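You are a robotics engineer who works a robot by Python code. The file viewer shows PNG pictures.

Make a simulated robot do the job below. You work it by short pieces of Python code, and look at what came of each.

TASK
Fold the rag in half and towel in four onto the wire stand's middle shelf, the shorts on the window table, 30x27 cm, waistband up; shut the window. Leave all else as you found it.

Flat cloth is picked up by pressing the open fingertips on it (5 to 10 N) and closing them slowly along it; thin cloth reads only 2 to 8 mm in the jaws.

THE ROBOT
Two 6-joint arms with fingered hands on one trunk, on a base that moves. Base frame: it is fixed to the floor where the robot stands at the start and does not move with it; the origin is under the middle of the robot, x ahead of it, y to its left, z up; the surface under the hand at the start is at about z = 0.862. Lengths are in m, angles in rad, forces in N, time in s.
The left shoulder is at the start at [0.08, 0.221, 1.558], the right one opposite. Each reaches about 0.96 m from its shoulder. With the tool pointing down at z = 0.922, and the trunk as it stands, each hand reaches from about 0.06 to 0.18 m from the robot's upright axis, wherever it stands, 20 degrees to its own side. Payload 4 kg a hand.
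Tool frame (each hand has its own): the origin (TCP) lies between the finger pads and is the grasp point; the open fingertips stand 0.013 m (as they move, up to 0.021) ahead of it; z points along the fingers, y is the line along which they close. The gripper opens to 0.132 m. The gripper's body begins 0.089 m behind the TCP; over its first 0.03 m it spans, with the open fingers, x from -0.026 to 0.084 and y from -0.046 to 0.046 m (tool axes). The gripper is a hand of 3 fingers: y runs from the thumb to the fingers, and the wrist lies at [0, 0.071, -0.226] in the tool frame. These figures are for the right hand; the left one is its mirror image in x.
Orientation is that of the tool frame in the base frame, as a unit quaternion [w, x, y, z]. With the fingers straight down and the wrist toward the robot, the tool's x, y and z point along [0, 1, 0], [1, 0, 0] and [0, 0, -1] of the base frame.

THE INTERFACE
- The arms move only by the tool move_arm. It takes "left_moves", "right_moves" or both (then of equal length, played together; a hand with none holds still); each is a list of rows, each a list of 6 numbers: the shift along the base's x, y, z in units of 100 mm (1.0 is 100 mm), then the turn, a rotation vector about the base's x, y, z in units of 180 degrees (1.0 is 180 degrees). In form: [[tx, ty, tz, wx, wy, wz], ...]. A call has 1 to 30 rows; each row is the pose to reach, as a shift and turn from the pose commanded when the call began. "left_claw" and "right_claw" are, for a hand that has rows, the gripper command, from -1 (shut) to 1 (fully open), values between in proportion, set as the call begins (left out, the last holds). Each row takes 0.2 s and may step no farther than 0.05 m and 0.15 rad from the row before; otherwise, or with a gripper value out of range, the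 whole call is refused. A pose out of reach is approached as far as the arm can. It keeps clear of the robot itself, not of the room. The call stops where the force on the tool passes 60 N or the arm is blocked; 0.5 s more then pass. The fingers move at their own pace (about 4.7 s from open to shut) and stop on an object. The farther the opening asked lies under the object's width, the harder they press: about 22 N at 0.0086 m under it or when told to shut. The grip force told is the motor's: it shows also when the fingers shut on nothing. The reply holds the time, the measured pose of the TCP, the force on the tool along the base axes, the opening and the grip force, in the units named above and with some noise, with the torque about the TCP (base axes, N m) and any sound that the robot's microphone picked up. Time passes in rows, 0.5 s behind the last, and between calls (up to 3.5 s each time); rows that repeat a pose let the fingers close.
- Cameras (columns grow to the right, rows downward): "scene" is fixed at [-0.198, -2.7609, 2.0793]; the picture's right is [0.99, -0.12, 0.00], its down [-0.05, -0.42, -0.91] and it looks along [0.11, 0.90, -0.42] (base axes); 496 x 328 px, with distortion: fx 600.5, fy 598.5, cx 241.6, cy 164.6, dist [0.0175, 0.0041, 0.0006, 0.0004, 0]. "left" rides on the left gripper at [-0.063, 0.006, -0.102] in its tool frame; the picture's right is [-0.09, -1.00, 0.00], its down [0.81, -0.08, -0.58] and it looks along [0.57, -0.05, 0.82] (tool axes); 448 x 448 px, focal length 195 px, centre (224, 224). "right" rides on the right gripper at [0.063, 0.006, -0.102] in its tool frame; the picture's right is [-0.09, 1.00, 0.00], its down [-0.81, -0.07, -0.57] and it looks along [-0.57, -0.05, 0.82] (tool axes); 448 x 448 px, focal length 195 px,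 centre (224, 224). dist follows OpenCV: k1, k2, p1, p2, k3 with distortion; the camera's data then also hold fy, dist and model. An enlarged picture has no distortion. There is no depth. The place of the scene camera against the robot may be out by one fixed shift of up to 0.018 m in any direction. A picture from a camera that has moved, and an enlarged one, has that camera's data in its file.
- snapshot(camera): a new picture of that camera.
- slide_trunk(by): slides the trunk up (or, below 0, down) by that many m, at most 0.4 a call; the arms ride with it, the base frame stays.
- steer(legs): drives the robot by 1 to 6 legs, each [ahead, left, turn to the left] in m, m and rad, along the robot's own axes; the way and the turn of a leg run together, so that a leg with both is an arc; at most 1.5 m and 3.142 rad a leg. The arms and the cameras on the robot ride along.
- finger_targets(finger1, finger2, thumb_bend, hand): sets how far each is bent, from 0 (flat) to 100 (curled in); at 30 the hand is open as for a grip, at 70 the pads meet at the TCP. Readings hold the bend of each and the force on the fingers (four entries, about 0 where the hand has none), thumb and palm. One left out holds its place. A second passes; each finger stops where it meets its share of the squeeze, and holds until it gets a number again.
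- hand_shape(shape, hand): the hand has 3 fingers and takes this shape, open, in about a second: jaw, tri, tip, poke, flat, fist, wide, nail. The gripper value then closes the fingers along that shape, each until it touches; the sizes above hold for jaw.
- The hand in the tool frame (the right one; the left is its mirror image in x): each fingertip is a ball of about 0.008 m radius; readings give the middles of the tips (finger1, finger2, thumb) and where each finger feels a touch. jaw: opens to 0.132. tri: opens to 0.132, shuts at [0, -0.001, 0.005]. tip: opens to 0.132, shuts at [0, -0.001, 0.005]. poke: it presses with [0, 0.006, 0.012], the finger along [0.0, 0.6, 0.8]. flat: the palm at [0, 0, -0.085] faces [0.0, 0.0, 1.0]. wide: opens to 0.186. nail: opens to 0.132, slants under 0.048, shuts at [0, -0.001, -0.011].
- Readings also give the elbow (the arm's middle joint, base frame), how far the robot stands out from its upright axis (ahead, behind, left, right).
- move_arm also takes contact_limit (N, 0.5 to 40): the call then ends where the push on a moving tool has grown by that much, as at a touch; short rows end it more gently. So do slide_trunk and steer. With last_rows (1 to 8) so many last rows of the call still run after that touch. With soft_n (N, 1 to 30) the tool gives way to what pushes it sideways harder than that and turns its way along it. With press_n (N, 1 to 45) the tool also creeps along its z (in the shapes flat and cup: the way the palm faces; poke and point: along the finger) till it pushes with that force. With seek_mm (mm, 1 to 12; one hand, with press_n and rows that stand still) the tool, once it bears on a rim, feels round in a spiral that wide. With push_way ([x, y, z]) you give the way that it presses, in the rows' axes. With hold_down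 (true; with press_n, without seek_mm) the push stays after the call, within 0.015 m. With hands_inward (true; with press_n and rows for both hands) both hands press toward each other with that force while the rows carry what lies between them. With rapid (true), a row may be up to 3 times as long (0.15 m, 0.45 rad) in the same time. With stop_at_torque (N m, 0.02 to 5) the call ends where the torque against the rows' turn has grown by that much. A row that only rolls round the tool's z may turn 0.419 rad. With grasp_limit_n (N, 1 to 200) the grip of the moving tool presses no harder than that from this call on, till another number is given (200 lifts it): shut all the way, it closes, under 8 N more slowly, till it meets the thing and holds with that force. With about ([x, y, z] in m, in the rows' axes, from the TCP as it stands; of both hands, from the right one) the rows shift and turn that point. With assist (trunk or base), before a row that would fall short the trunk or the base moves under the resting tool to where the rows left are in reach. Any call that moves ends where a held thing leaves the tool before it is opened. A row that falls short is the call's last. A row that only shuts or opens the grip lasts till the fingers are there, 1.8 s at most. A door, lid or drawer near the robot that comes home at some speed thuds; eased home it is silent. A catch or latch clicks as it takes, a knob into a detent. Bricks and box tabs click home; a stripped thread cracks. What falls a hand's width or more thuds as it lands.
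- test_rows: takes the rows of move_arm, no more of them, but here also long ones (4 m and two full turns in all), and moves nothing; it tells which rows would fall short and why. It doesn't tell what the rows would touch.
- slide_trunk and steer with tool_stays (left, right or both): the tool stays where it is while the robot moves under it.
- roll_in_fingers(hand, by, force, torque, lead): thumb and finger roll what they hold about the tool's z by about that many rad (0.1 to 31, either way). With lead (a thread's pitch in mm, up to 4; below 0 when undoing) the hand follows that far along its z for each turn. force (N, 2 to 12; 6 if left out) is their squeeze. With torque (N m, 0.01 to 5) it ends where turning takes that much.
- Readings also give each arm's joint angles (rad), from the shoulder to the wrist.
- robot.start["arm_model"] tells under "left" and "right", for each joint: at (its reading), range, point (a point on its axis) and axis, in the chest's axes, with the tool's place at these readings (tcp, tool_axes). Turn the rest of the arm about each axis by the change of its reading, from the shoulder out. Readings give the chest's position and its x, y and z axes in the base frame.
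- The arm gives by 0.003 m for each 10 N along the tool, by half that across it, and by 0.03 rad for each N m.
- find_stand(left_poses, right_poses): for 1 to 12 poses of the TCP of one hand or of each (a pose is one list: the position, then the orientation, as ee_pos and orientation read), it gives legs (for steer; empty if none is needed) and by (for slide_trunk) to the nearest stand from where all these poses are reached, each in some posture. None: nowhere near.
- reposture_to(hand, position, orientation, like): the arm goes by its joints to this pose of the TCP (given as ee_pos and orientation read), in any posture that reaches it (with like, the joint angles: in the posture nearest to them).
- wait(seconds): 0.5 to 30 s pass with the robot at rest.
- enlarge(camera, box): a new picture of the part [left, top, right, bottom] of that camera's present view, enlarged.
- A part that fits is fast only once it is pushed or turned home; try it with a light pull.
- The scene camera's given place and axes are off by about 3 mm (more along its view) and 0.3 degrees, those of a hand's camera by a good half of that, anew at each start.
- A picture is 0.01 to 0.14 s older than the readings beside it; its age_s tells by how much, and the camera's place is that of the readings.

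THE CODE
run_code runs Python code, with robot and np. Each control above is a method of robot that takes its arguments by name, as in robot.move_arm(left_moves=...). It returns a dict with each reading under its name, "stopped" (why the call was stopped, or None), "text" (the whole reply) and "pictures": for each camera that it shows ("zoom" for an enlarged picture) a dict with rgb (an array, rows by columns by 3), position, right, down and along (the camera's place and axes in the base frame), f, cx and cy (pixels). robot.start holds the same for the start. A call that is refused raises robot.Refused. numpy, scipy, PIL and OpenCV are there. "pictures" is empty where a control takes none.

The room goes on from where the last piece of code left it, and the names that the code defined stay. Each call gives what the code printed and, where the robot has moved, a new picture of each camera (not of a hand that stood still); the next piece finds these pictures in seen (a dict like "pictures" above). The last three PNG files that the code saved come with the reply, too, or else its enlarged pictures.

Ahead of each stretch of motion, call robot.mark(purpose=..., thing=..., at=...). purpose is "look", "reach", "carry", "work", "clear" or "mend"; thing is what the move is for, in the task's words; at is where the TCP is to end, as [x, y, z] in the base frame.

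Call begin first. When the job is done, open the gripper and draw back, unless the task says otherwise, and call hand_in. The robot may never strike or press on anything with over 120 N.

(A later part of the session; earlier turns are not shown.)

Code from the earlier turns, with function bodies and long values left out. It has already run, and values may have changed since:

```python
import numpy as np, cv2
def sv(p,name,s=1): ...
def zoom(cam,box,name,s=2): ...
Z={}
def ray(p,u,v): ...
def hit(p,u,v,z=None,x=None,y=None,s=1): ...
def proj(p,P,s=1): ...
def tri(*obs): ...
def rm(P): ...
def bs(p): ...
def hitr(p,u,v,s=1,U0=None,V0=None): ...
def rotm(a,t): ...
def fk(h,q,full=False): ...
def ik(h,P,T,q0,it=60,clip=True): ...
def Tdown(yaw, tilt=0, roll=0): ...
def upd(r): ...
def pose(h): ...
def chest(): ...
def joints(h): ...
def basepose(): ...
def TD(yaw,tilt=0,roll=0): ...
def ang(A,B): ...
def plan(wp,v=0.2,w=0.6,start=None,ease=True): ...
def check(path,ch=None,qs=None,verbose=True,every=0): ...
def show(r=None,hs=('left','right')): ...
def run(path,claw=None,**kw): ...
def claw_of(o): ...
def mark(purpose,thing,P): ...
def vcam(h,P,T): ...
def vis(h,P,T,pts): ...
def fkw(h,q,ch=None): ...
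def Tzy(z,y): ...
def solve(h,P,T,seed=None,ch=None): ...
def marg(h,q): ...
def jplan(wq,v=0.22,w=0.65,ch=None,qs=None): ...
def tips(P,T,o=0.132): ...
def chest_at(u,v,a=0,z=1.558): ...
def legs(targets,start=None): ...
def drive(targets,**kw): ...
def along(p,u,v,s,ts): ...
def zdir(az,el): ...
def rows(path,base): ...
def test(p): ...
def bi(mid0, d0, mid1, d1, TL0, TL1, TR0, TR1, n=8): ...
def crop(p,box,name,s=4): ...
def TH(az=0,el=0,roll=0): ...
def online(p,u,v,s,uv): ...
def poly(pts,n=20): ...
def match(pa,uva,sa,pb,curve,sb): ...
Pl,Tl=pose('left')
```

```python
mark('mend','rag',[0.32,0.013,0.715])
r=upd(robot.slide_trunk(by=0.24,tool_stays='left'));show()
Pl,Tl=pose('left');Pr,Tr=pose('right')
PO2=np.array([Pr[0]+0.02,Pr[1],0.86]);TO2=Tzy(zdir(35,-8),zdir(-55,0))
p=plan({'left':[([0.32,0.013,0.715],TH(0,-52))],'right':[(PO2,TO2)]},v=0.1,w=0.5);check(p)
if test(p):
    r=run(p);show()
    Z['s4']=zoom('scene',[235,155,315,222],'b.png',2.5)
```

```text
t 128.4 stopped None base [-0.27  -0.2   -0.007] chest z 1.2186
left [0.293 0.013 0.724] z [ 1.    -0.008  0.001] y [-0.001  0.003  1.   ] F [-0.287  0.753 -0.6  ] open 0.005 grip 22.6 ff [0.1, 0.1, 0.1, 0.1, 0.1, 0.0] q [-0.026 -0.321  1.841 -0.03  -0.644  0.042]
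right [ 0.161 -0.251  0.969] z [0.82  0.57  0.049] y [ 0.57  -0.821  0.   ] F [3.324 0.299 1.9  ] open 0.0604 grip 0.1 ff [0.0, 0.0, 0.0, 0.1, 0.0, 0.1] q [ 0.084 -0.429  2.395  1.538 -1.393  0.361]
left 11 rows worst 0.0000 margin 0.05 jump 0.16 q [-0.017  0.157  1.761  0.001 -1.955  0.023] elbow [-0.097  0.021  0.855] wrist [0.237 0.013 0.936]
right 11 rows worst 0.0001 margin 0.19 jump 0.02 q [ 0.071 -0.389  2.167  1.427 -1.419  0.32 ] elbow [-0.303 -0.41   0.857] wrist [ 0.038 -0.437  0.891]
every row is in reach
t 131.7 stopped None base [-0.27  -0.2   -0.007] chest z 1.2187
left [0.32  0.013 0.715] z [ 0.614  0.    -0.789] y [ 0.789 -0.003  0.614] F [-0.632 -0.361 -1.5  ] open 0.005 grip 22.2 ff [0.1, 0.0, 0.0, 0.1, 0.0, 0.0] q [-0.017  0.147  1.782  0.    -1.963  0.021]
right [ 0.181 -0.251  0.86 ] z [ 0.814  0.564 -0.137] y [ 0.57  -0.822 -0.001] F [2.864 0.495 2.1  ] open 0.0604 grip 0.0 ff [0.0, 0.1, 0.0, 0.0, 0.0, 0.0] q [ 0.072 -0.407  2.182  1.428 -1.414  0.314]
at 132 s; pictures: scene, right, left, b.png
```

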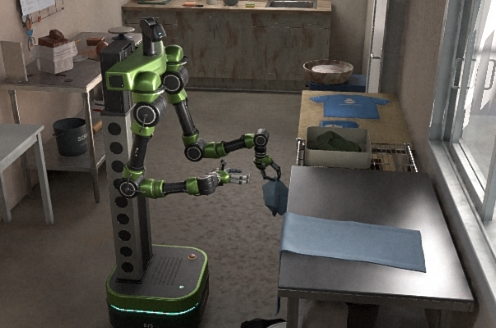

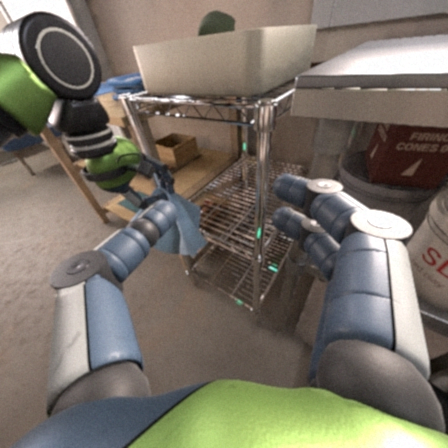

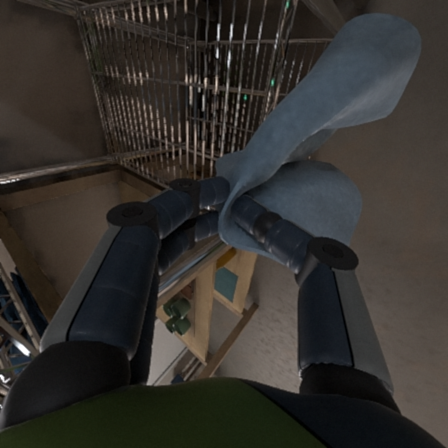

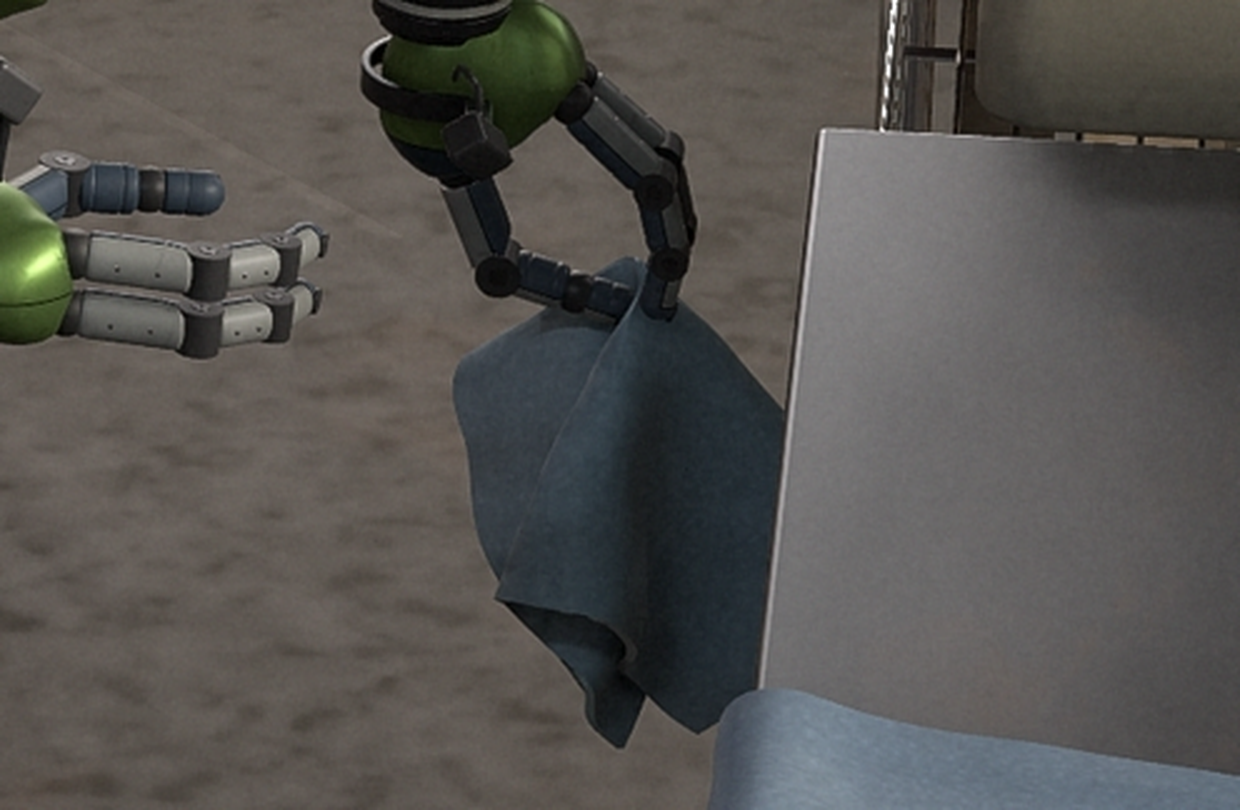

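```python
Z['s4']=zoom('scene',[245,168,305,220],'a.png',2.5)
Z['s6']=zoom('left',[190,0,448,258],'b.png',2)
Z['s3']=zoom('right',[110,160,230,280],'c.png',2)
```

```text
at 133 s; pictures: a.png, b.png, c.png
```

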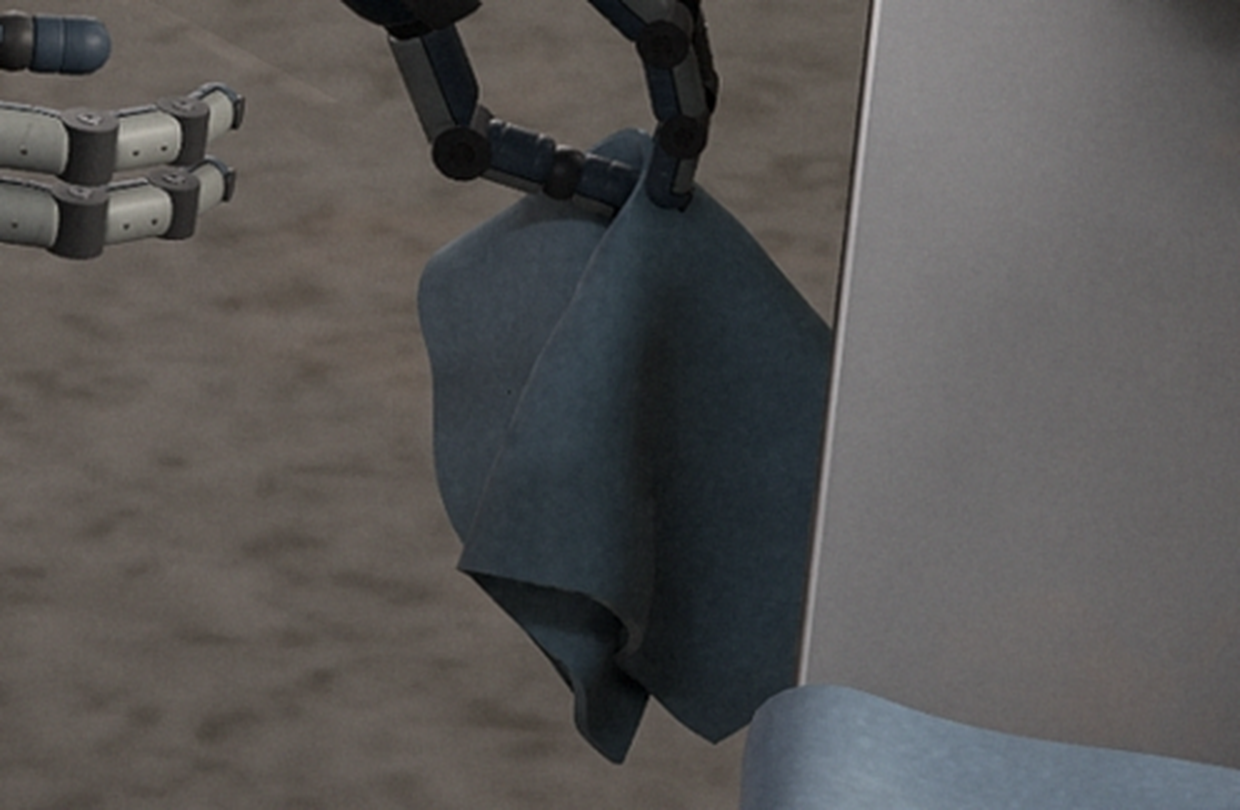

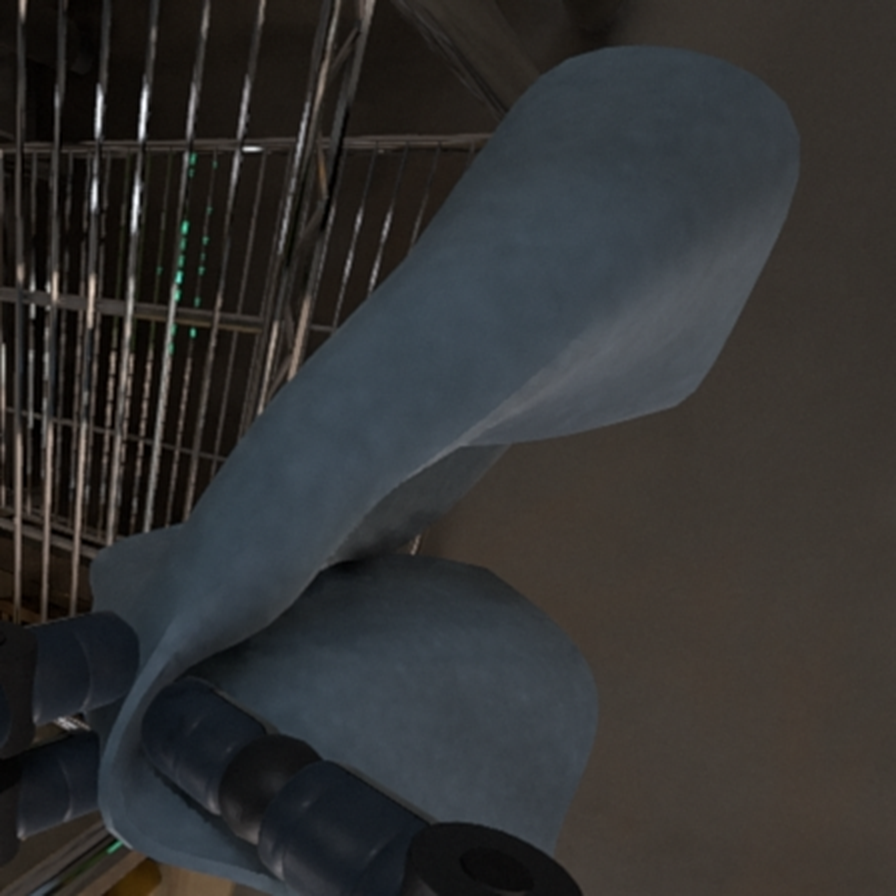

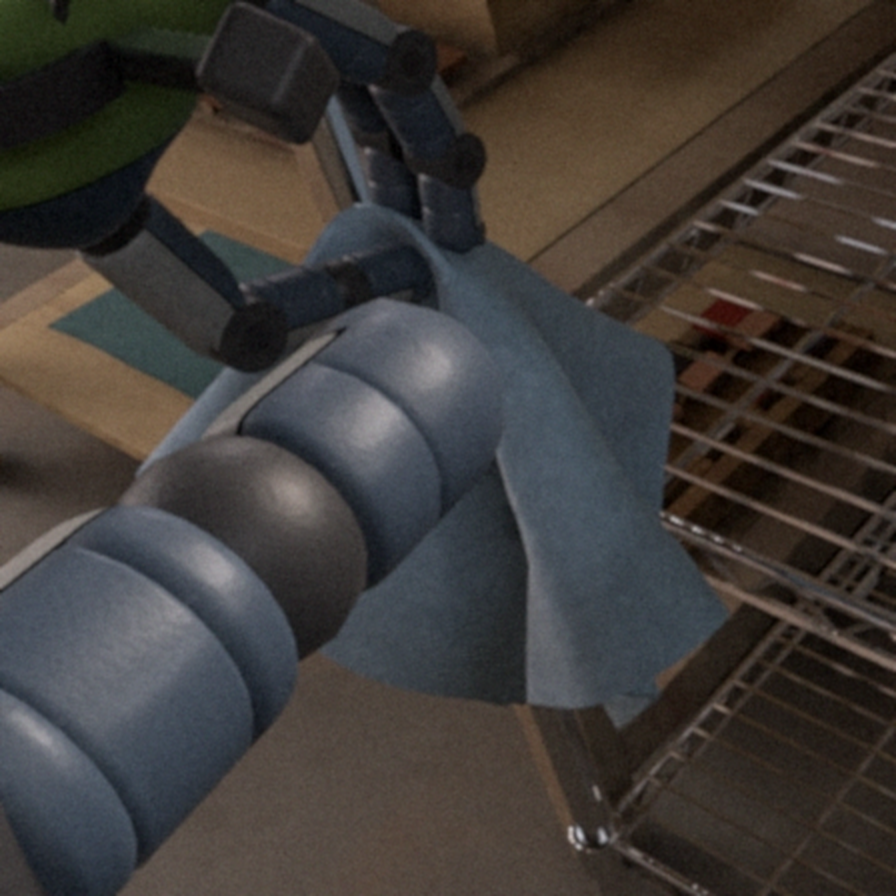

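```python
mark('mend','rag',[0.56,-0.42,1.30])
Pl,Tl=pose('left');Pr,Tr=pose('right')
p=plan({'left':[([0.275,0.013,0.80],TH(0,-30)),([0.275,0.013,0.90],TH(0,-12))]},v=0.15,w=0.55);check(p)
if test(p):
    r=run(p)
    r=upd(robot.slide_trunk(by=0.23));show()
    b=basepose()
    # pose over the table, relative to the base
    PLr=np.array([b[0]+0.68,b[1]+0.05,1.31]);TLr=TH(-12,-5)
    PRr=np.array([b[0]+0.52,b[1]-0.17,1.17]);TRr=Tzy(zdir(45,2),zdir(-45,0))
    Pr,Tr=pose('right')
    p=plan({'left':[([0.29,0.005,1.22],TH(-3,-5)),(PLr,TLr)],'right':[(Pr+[0.01,-0.04,0.03],Tr),(PRr,TRr)]},v=0.16);check(p)
    if test(p):
        r=run(p)
        r=drive([(-0.125,-0.46,0)]);show()
```

```text
left 8 rows worst 0.0000 margin 0.07 jump 0.13 q [-0.032 -0.195  2.399 -0.023 -1.543  0.03 ] elbow [-0.229  0.024  0.844] wrist [0.069 0.013 1.016]
every row is in reach
t 139.1 stopped None base [-0.27  -0.2   -0.007] chest z 1.4481
left [0.275 0.013 1.129] z [ 0.979 -0.004 -0.206] y [0.206 0.002 0.979] F [ 0.149  0.654 -1.1  ] open 0.005 grip 21.7 ff [0.0, 0.0, 0.0, 0.1, 0.1, 0.0] q [-0.028 -0.208  2.412 -0.017 -1.538  0.026]
right [ 0.181 -0.251  1.09 ] z [ 0.814  0.564 -0.137] y [ 0.57  -0.822 -0.001] F [2.912 0.301 1.8  ] open 0.0604 grip 0.1 ff [0.0, 0.0, 0.1, 0.0, 0.0, 0.0] q [ 0.072 -0.403  2.18   1.428 -1.414  0.316]
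left 11 rows worst 0.0000 margin 0.06 jump 0.09 q [-0.31   0.454  2.133 -0.077 -1.807  0.058] elbow [-0.005 -0.039  1.129] wrist [ 0.196 -0.105  1.4  ]
right 11 rows worst 0.0002 margin 0.11 jump 0.07 q [ 0.44   0.007  1.932  1.731 -1.894  0.379] elbow [-0.159 -0.436  1.074] wrist [ 0.141 -0.58   1.162]
every row is in reach
t 145.5 stopped None base [-0.132 -0.453 -0.001] chest z 1.4481
left [ 0.553 -0.404  1.311] z [ 0.976 -0.198 -0.091] y [ 0.088 -0.02   0.996] F [-0.531  0.488 -0.2  ] open 0.0046 grip 22.3 ff [0.1, 0.1, 0.0, 0.0, 0.0, 0.0] q [-0.318  0.45   2.157 -0.087 -1.827  0.059]
right [ 0.394 -0.624  1.171] z [0.7   0.713 0.03 ] y [ 0.714 -0.701 -0.002] F [3.082 0.445 2.2  ] open 0.0604 grip 0.1 ff [0.0, 0.0, 0.0, 0.1, 0.0, 0.0] q [ 0.445 -0.005  1.957  1.735 -1.899  0.391]
at 146 s; pictures: scene, right, left
```

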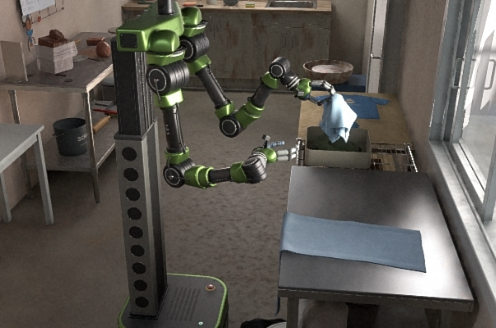

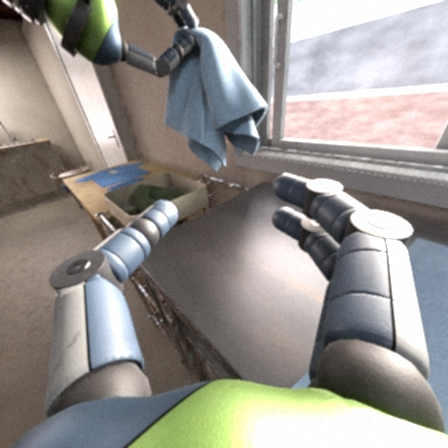

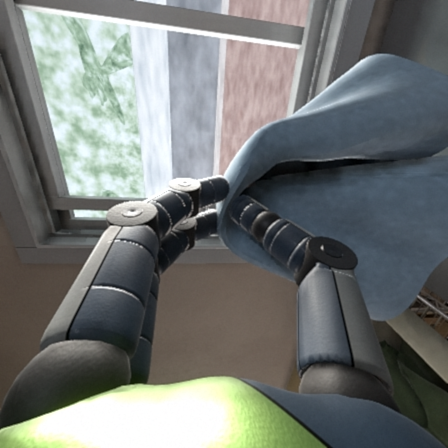

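```python
Z['c1']=zoom('scene',[308,85,372,150],'a.png',2.5)
Z['c2']=zoom('right',[140,20,300,180],'b.png',2.5)
Z['c3']=zoom('left',[220,30,448,330],'c.png',2)
```

```text
at 149 s; pictures: a.png, b.png, c.png
```

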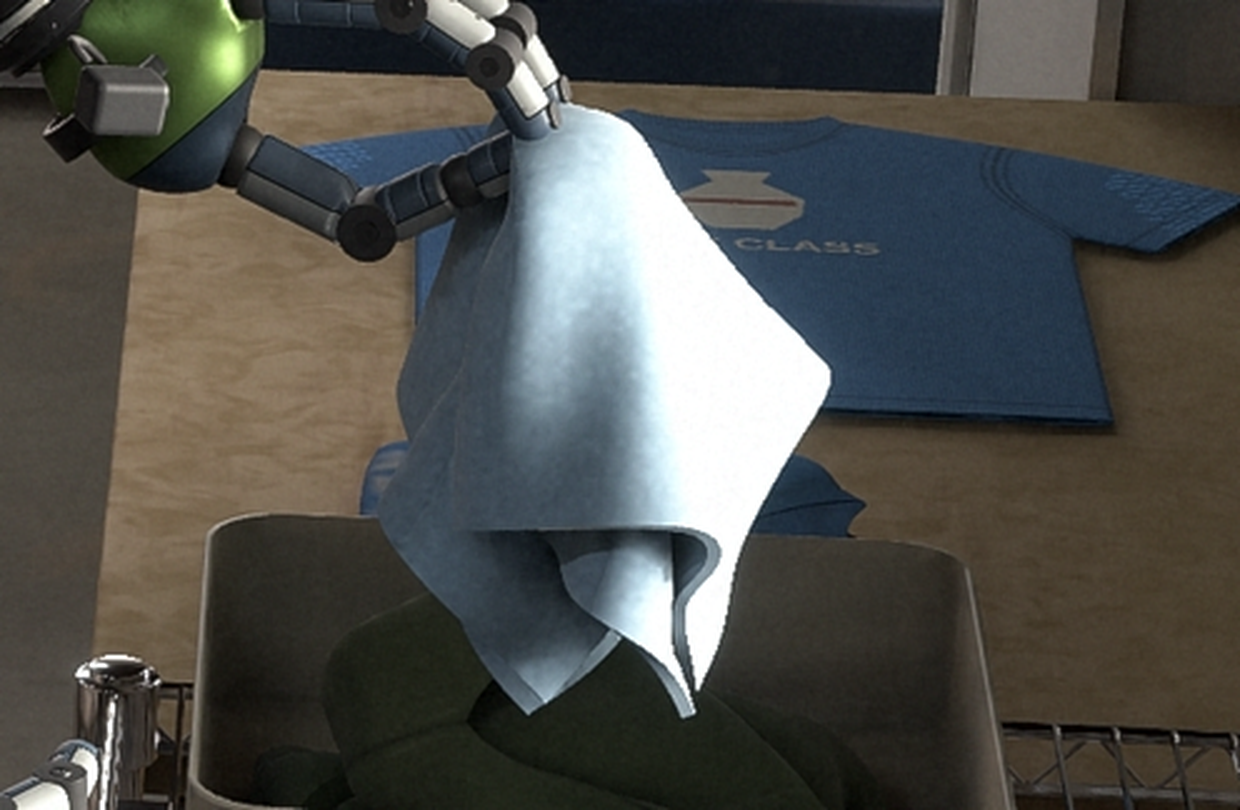

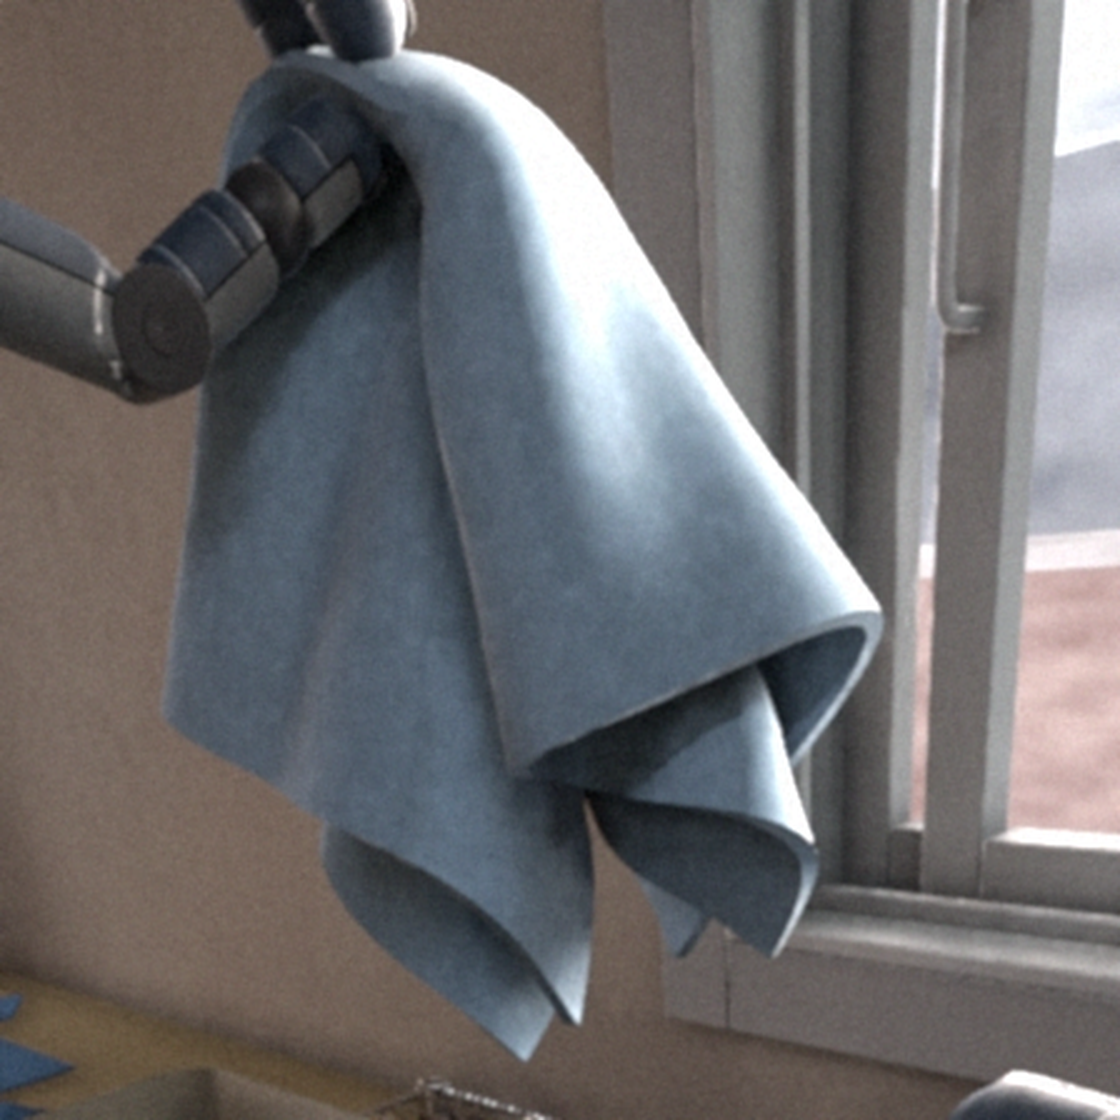

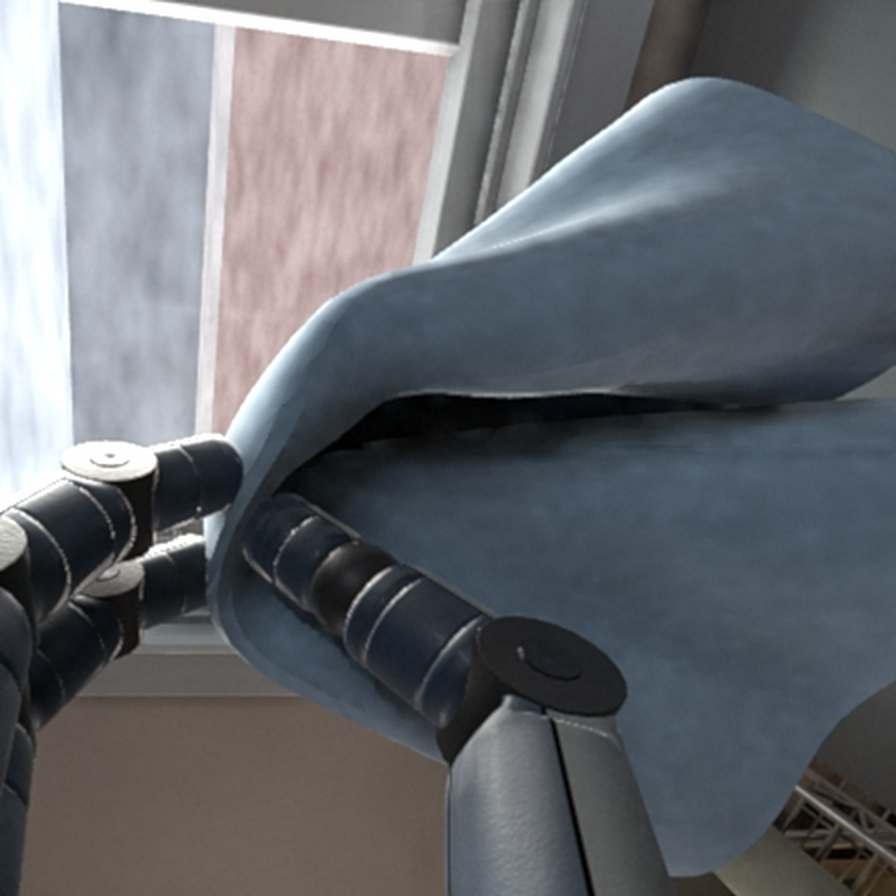

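```python
s=2.5
for n,ur in dict(a=(527,1060),b=(577,1023),c=(682,957),d=(773,957),e=(815,850),f=(880,618),g=(515,775),h=(168,720)).items():
    for us in [(530,712),(545,700),(688,717),(697,690),(676,630),(720,548),(455,530),(381,515),(830,375),(398,385)]:
        P,e=tri((Z['c2'],*ur,s),(Z['c1'],*us,s))
        if e[0]<0.003: print(n,us,rm(P),e,round(np.linalg.norm(rm(P)-pose('left')[0]),3))
Z['c4']=zoom('right',[175,115,270,180],'b.png',2.5)
Z['c5']=zoom('scene',[325,122,355,146],'a.png',2.5)
```

```text
a (530, 712) [ 0.564 -0.419  1.112] [0.0023, 0.0023] 0.2
a (688, 717) [ 0.62  -0.352  1.084] [0.0029, 0.0029] 0.242
b (530, 712) [ 0.563 -0.443  1.124] [0.0003, 0.0003] 0.191
b (545, 700) [ 0.568 -0.436  1.124] [0.0023, 0.0023] 0.19
b (688, 717) [ 0.618 -0.382  1.1  ] [0.0004, 0.0004] 0.222
c (530, 712) [ 0.561 -0.484  1.144] [0.0021, 0.0021] 0.185
c (545, 700) [ 0.566 -0.478  1.144] [0.0001, 0.0001] 0.183
c (688, 717) [ 0.615 -0.434  1.124] [0.0026, 0.0026] 0.199
c (697, 690) [ 0.617 -0.429  1.128] [0.0019, 0.0019] 0.196
d (530, 712) [ 0.56  -0.51   1.151] [0.0016, 0.0016] 0.192
d (688, 717) [ 0.613 -0.467  1.133] [0.002, 0.002] 0.198
f (720, 548) [ 0.616 -0.497  1.207] [0.0006, 0.0006] 0.154
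h (398, 385) [ 0.517 -0.352  1.201] [0.0015, 0.0015] 0.126
at 149 s; pictures: b.png, a.png
```

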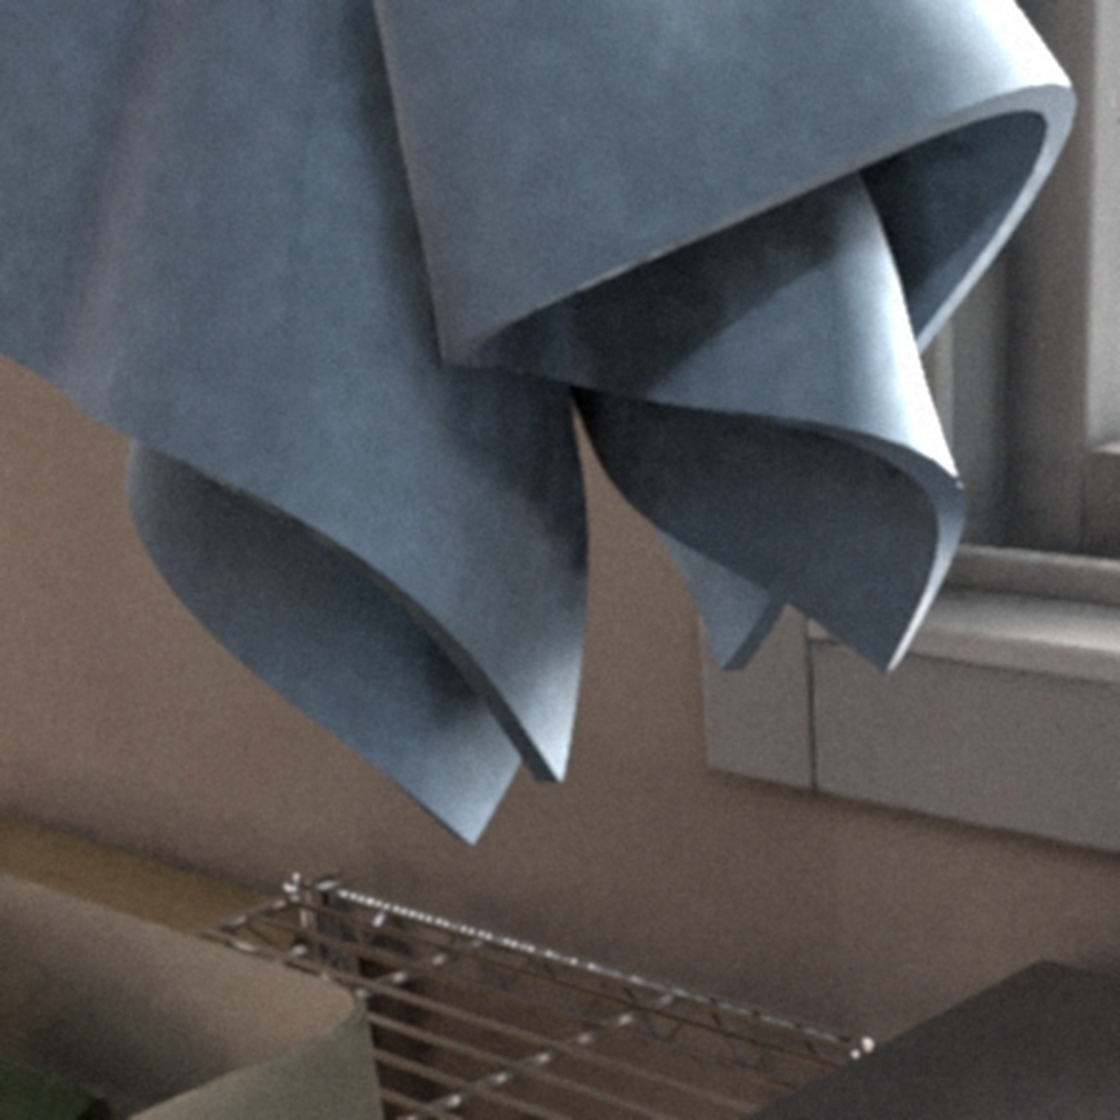

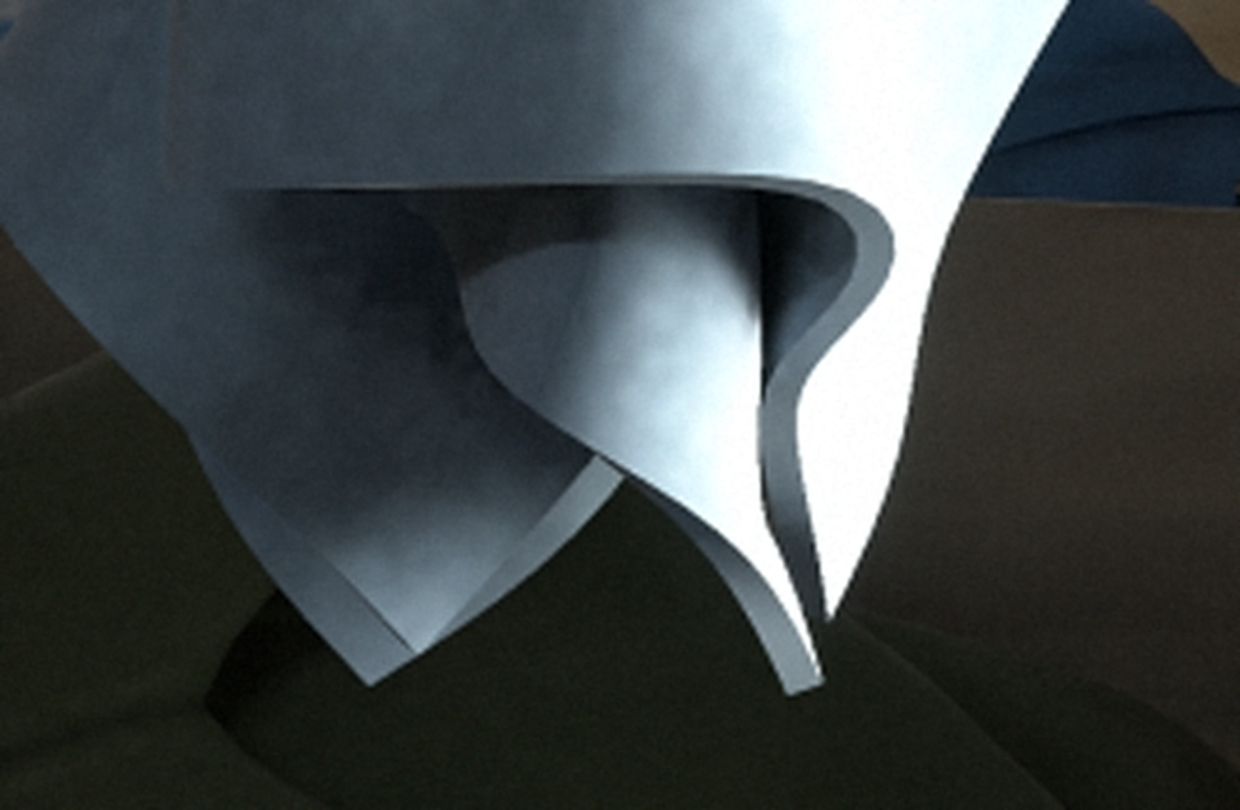

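```python
d_=rm(tri((Z['c4'],888,670,s),(Z['c5'],805,688,s))[0]);c_=rm(tri((Z['c4'],730,668,s),(Z['c5'],830,618,s))[0]);print(d_,c_)
print('long edge',match(Z['c4'],(945,540),s,Z['c5'],[(805,688),(770,580),(700,520),(600,455),(480,350)],s),match(Z['c4'],(940,475),s,Z['c5'],[(805,688),(770,580),(700,520),(600,455),(480,350)],s))
print('outer edge',match(Z['c4'],(935,330),s,Z['c5'],[(830,618),(785,480),(785,390),(870,260)],s),match(Z['c4'],(775,605),s,Z['c5'],[(830,618),(785,480),(785,390),(870,260)],s))
PG=np.array([0.606,-0.468,1.152])
for az in (55,68,80):
  for el in (0,12,22):
    for up in (0.1,0.35):
        z=zdir(az,el);T=Tzy(z,zdir(az+90,0)+[0,0,up])
        q,e=solve('right',PG-z*0.08,T,[0,.5,1,1,-.5,-2.5]);q2,e2=solve('right',PG,T,q)
        print(az,el,up,q,q2[3:],round(e+e2,4))
```

```text
[ 0.613 -0.466  1.133] [ 0.618 -0.428  1.127]
long edge (array([ 0.608, -0.482,  1.153]), 0.0) (array([ 0.6  , -0.488,  1.163]), 0.0001)
outer edge (array([ 0.607, -0.481,  1.181]), 0.0) (array([ 0.616, -0.441,  1.137]), 0.0002)
55 0 0.1 [ 0.005  0.134  1.772  0.61  -0.48  -2.067] [ 0.354 -0.379 -1.833] 0.0
55 0 0.35 [ 0.009  0.152  1.798  0.486 -0.663 -1.769] [ 0.292 -0.571 -1.59 ] 0.0002
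55 12 0.1 [-0.006  0.119  1.603  1.376 -0.259 -2.706] [ 1.129 -0.134 -2.475] 0.0002
55 12 0.35 [ 0.006  0.124  1.642  0.926 -0.392 -2.086] [ 0.625 -0.301 -1.795] 0.0
55 22 0.1 [-0.002  0.169  1.353  2.434 -0.366 -3.002] [ 2.718 -0.328 -3.002] 0.4304
55 22 0.35 [-0.018  0.142  1.466  1.809 -0.286 -2.879] [ 1.721 -0.155 -2.796] 0.0002
68 0 0.1 [ 0.103  0.279  1.577  1.083 -0.683 -2.508] [ 0.977 -0.539 -2.429] 0.0003
68 0 0.35 [ 0.105  0.297  1.599  0.894 -0.817 -2.165] [ 0.772 -0.687 -2.061] 0.0001
68 12 0.1 [ 0.092  0.269  1.405  1.59  -0.577 -2.891] [ 1.55  -0.43  -2.864] 0.0001
68 12 0.35 [ 0.101  0.276  1.441  1.303 -0.659 -2.454] [ 1.193 -0.524 -2.349] 0.0002
68 22 0.1 [ 0.069  0.302  1.203  2.09  -0.61  -3.002] [ 2.139 -0.468 -3.002] 0.1688
68 22 0.35 [ 0.076  0.292  1.263  1.772 -0.611 -2.834] [ 1.723 -0.465 -2.779] 0.0001
80 0 0.1 [ 0.15   0.449  1.322  1.316 -0.886 -2.748] [ 1.262 -0.744 -2.71 ] 0.0001
80 0 0.35 [ 0.15   0.465  1.345  1.128 -0.98  -2.425] [ 1.054 -0.848 -2.357] 0.0001
80 12 0.1 [ 0.14   0.45   1.135  1.688 -0.84  -2.999] [ 1.663 -0.694 -2.97 ] 0.0001
80 12 0.35 [ 0.147  0.457  1.17   1.467 -0.893 -2.646] [ 1.407 -0.757 -2.573] 0.0002
80 22 0.1 [ 0.116  0.494  0.908  2.028 -0.884 -3.002] [ 2.028 -0.725 -3.002] 0.1255
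80 22 0.35 [ 0.124  0.483  0.972  1.801 -0.883 -2.896] [ 1.761 -0.735 -2.824] 0.0002
at 149 s; pictures: none, as the robot has not moved
```

```python
TG=Tzy(zdir(75,10),zdir(165,0)+[0,0,0.2]);PG=np.array([0.604,-0.469,1.151]);pre=PG-TG[:,2]*0.075
q,e=solve('right',pre,TG,[0,.5,1,1,-.5,-2.5]);print(q,e)
p=jplan({'right':[q]},w=0.72);check(p)
for P,T in p['right'][::2]: print(P,T[:,2],tips(P,T,0.04)[:,1].max().round(3))
if test(p):
    mark('reach','rag',PG)
    r=run(p,claw={'right':claw_of(0.035)});show(hs=['right'])
    Z['c6']=zoom('right',[124,60,324,260],'b.png',2.5)
    Z['c5']=zoom('scene',[308,100,372,165],'a.png',2.5)
```

```text
[ 0.124  0.366  1.315  1.468 -0.754 -2.731] 2.9783392337369067e-05
right 23 rows worst 0.0000 margin 0.13 jump 0.15 q [ 0.124  0.365  1.315  1.468 -0.754 -2.73 ] elbow [ 0.118 -0.697  1.112] wrist [ 0.46  -0.739  1.112]
[ 0.402 -0.626  1.176] [0.711 0.699 0.073] -0.603
[ 0.43  -0.632  1.197] [0.73  0.638 0.246] -0.607
[ 0.453 -0.637  1.216] [0.704 0.579 0.411] -0.612
[ 0.471 -0.638  1.23 ] [0.64  0.54  0.546] -0.613
[ 0.484 -0.635  1.239] [0.551 0.532 0.642] -0.611
[ 0.495 -0.627  1.241] [0.452 0.559 0.695] -0.606
[ 0.506 -0.614  1.236] [0.358 0.617 0.701] -0.596
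[ 0.518 -0.598  1.225] [0.282 0.696 0.66 ] -0.584
[ 0.532 -0.58   1.208] [0.233 0.786 0.573] -0.571
[ 0.549 -0.562  1.185] [0.215 0.868 0.447] -0.553
[ 0.57  -0.548  1.157] [0.23  0.929 0.289] -0.535
[ 0.585 -0.54   1.138] [0.255 0.951 0.174] -0.527
every row is in reach
t 153.9 stopped None base [-0.132 -0.453 -0.001] chest z 1.4481
right [ 0.585 -0.541  1.137] z [0.254 0.951 0.177] y [-0.956  0.219  0.193] F [2.575 0.836 2.7  ] open 0.0349 grip 0.1 ff [0.1, 0.0, 0.1, 0.1, 0.0, 0.1] q [ 0.126  0.351  1.34   1.463 -0.757 -2.717]
at 154 s; pictures: scene, right, b.png, a.png
```

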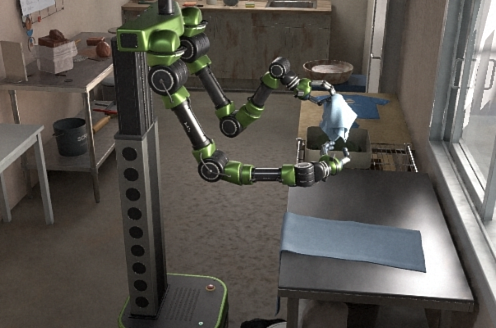

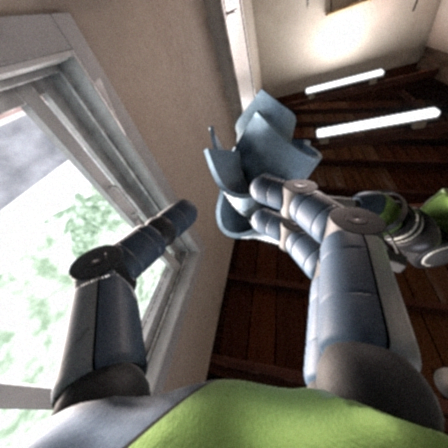

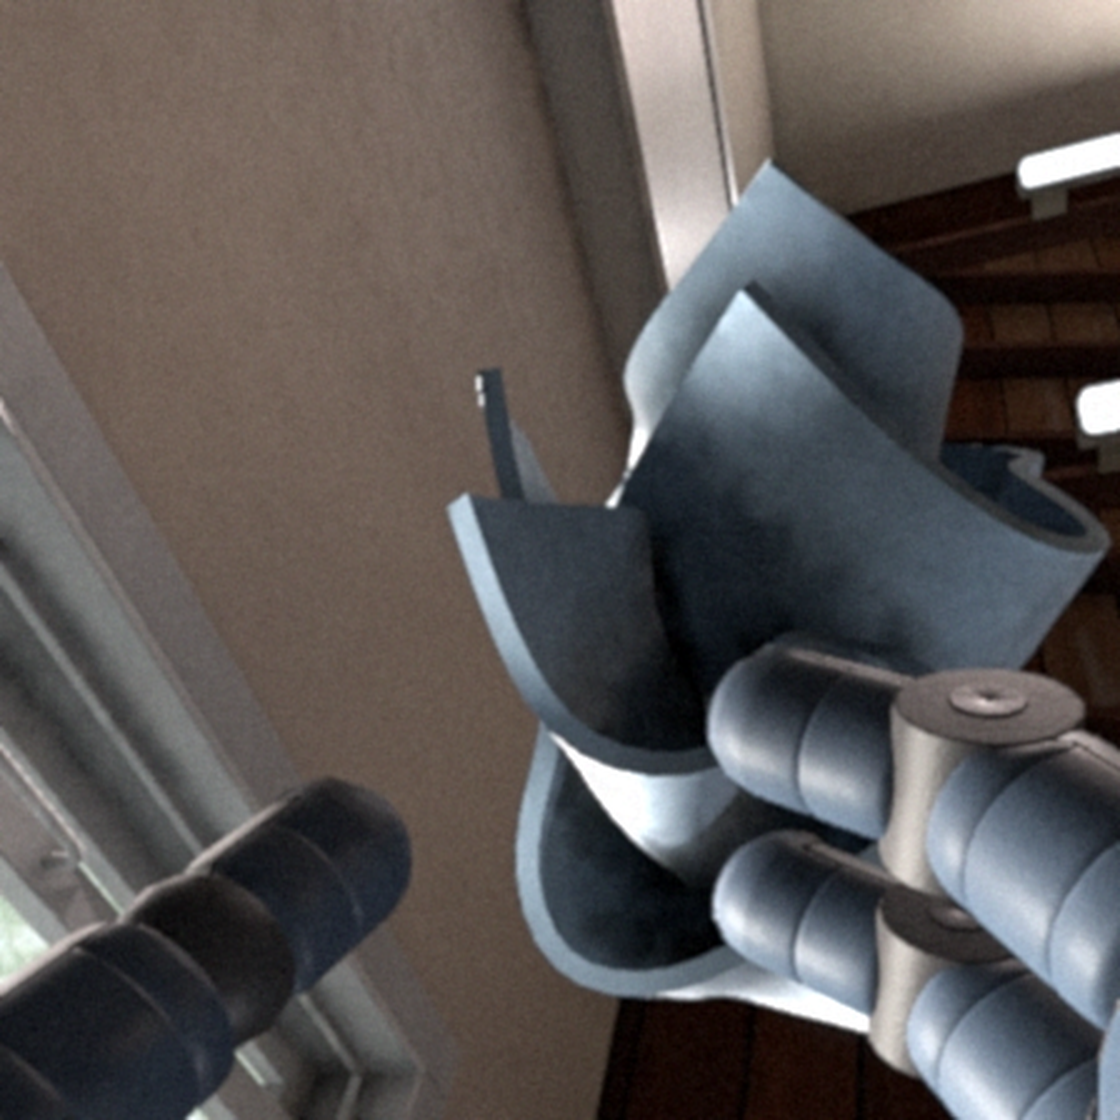

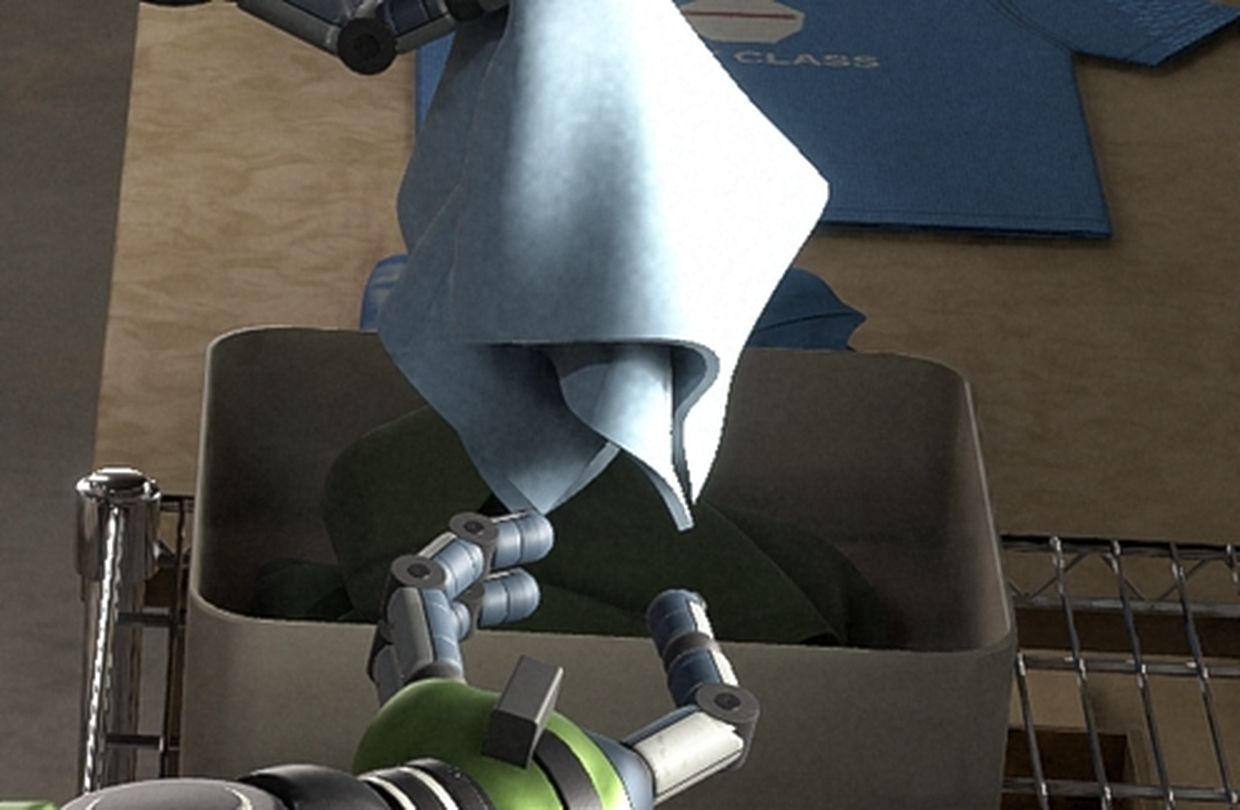

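```python
print('d',rm(tri((Z['c6'],458,503,s),(Z['c5'],687,527,s))[0]))
cur=[(687,527),(672,490),(640,465),(600,437),(570,400),(558,365)]
for uv in [(500,620),(550,710),(620,755),(700,760)]: print('long',match(Z['c6'],uv,s,Z['c5'],cur,s))
cur4=[(888,670),(790,603),(660,520),(600,470),(575,400)]
for uv in [(540,503),(630,508)]: print('short',match(Z['c6'],uv,s,Z['c4'],cur4,s))
cur4=[(730,668),(790,590),(860,460),(935,330),(1000,240),(1060,130)]
for uv in [(510,490),(545,750),(528,850)]: print('outer',match(Z['c6'],uv,s,Z['c4'],cur4,s))
print(tips(PG,TG,0.03))
```

```text
d [ 0.615 -0.462  1.133]
long (array([ 0.61 , -0.48 ,  1.144]), 0.0001)
long (array([ 0.605, -0.486,  1.157]), 0.0001)
long (array([ 0.595, -0.488,  1.166]), 0.0001)
long (array([ 0.583, -0.484,  1.172]), 0.0001)
short (array([ 0.61 , -0.449,  1.141]), 0.0001)
short (array([ 0.602, -0.422,  1.157]), 0.0)
outer (array([ 0.616, -0.444,  1.139]), 0.0001)
outer (array([ 0.614, -0.473,  1.175]), 0.0001)
outer (array([ 0.62 , -0.483,  1.19 ]), 0.0)
[[ 0.582 -0.457  1.145]
 [ 0.585 -0.462  1.168]
 [ 0.627 -0.47   1.147]]
at 154 s; pictures: none, as the robot has not moved
```

```python
PG=np.array([0.605,-0.470,1.152])
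p=plan({'right':[([0.599,-0.50,1.134],TG),([0.605,-0.478,1.140],TG),(PG,TG)]},v=0.05)
r=run(p,claw={'right':claw_of(0.03)})
r=run({'right':[(PG,TG)]*6},claw={'right':-1});show(hs=['right'])
Z['c6']=zoom('right',[124,100,324,300],'b.png',2)
Z['c5']=zoom('scene',[308,100,372,165],'a.png',2)
```

```text
t 158.4 stopped None base [-0.132 -0.453 -0.001] chest z 1.4481
right [ 0.605 -0.47   1.152] z [0.254 0.952 0.168] y [-0.957  0.222  0.189] F [2.502 0.715 2.3  ] open 0.0 grip 22.5 ff [0.1, 0.1, 0.1, 0.0, 0.0, 0.0] q [-0.014  0.4    1.316  1.384 -0.625 -2.651]
at 160 s; pictures: scene, right, b.png, a.png
```

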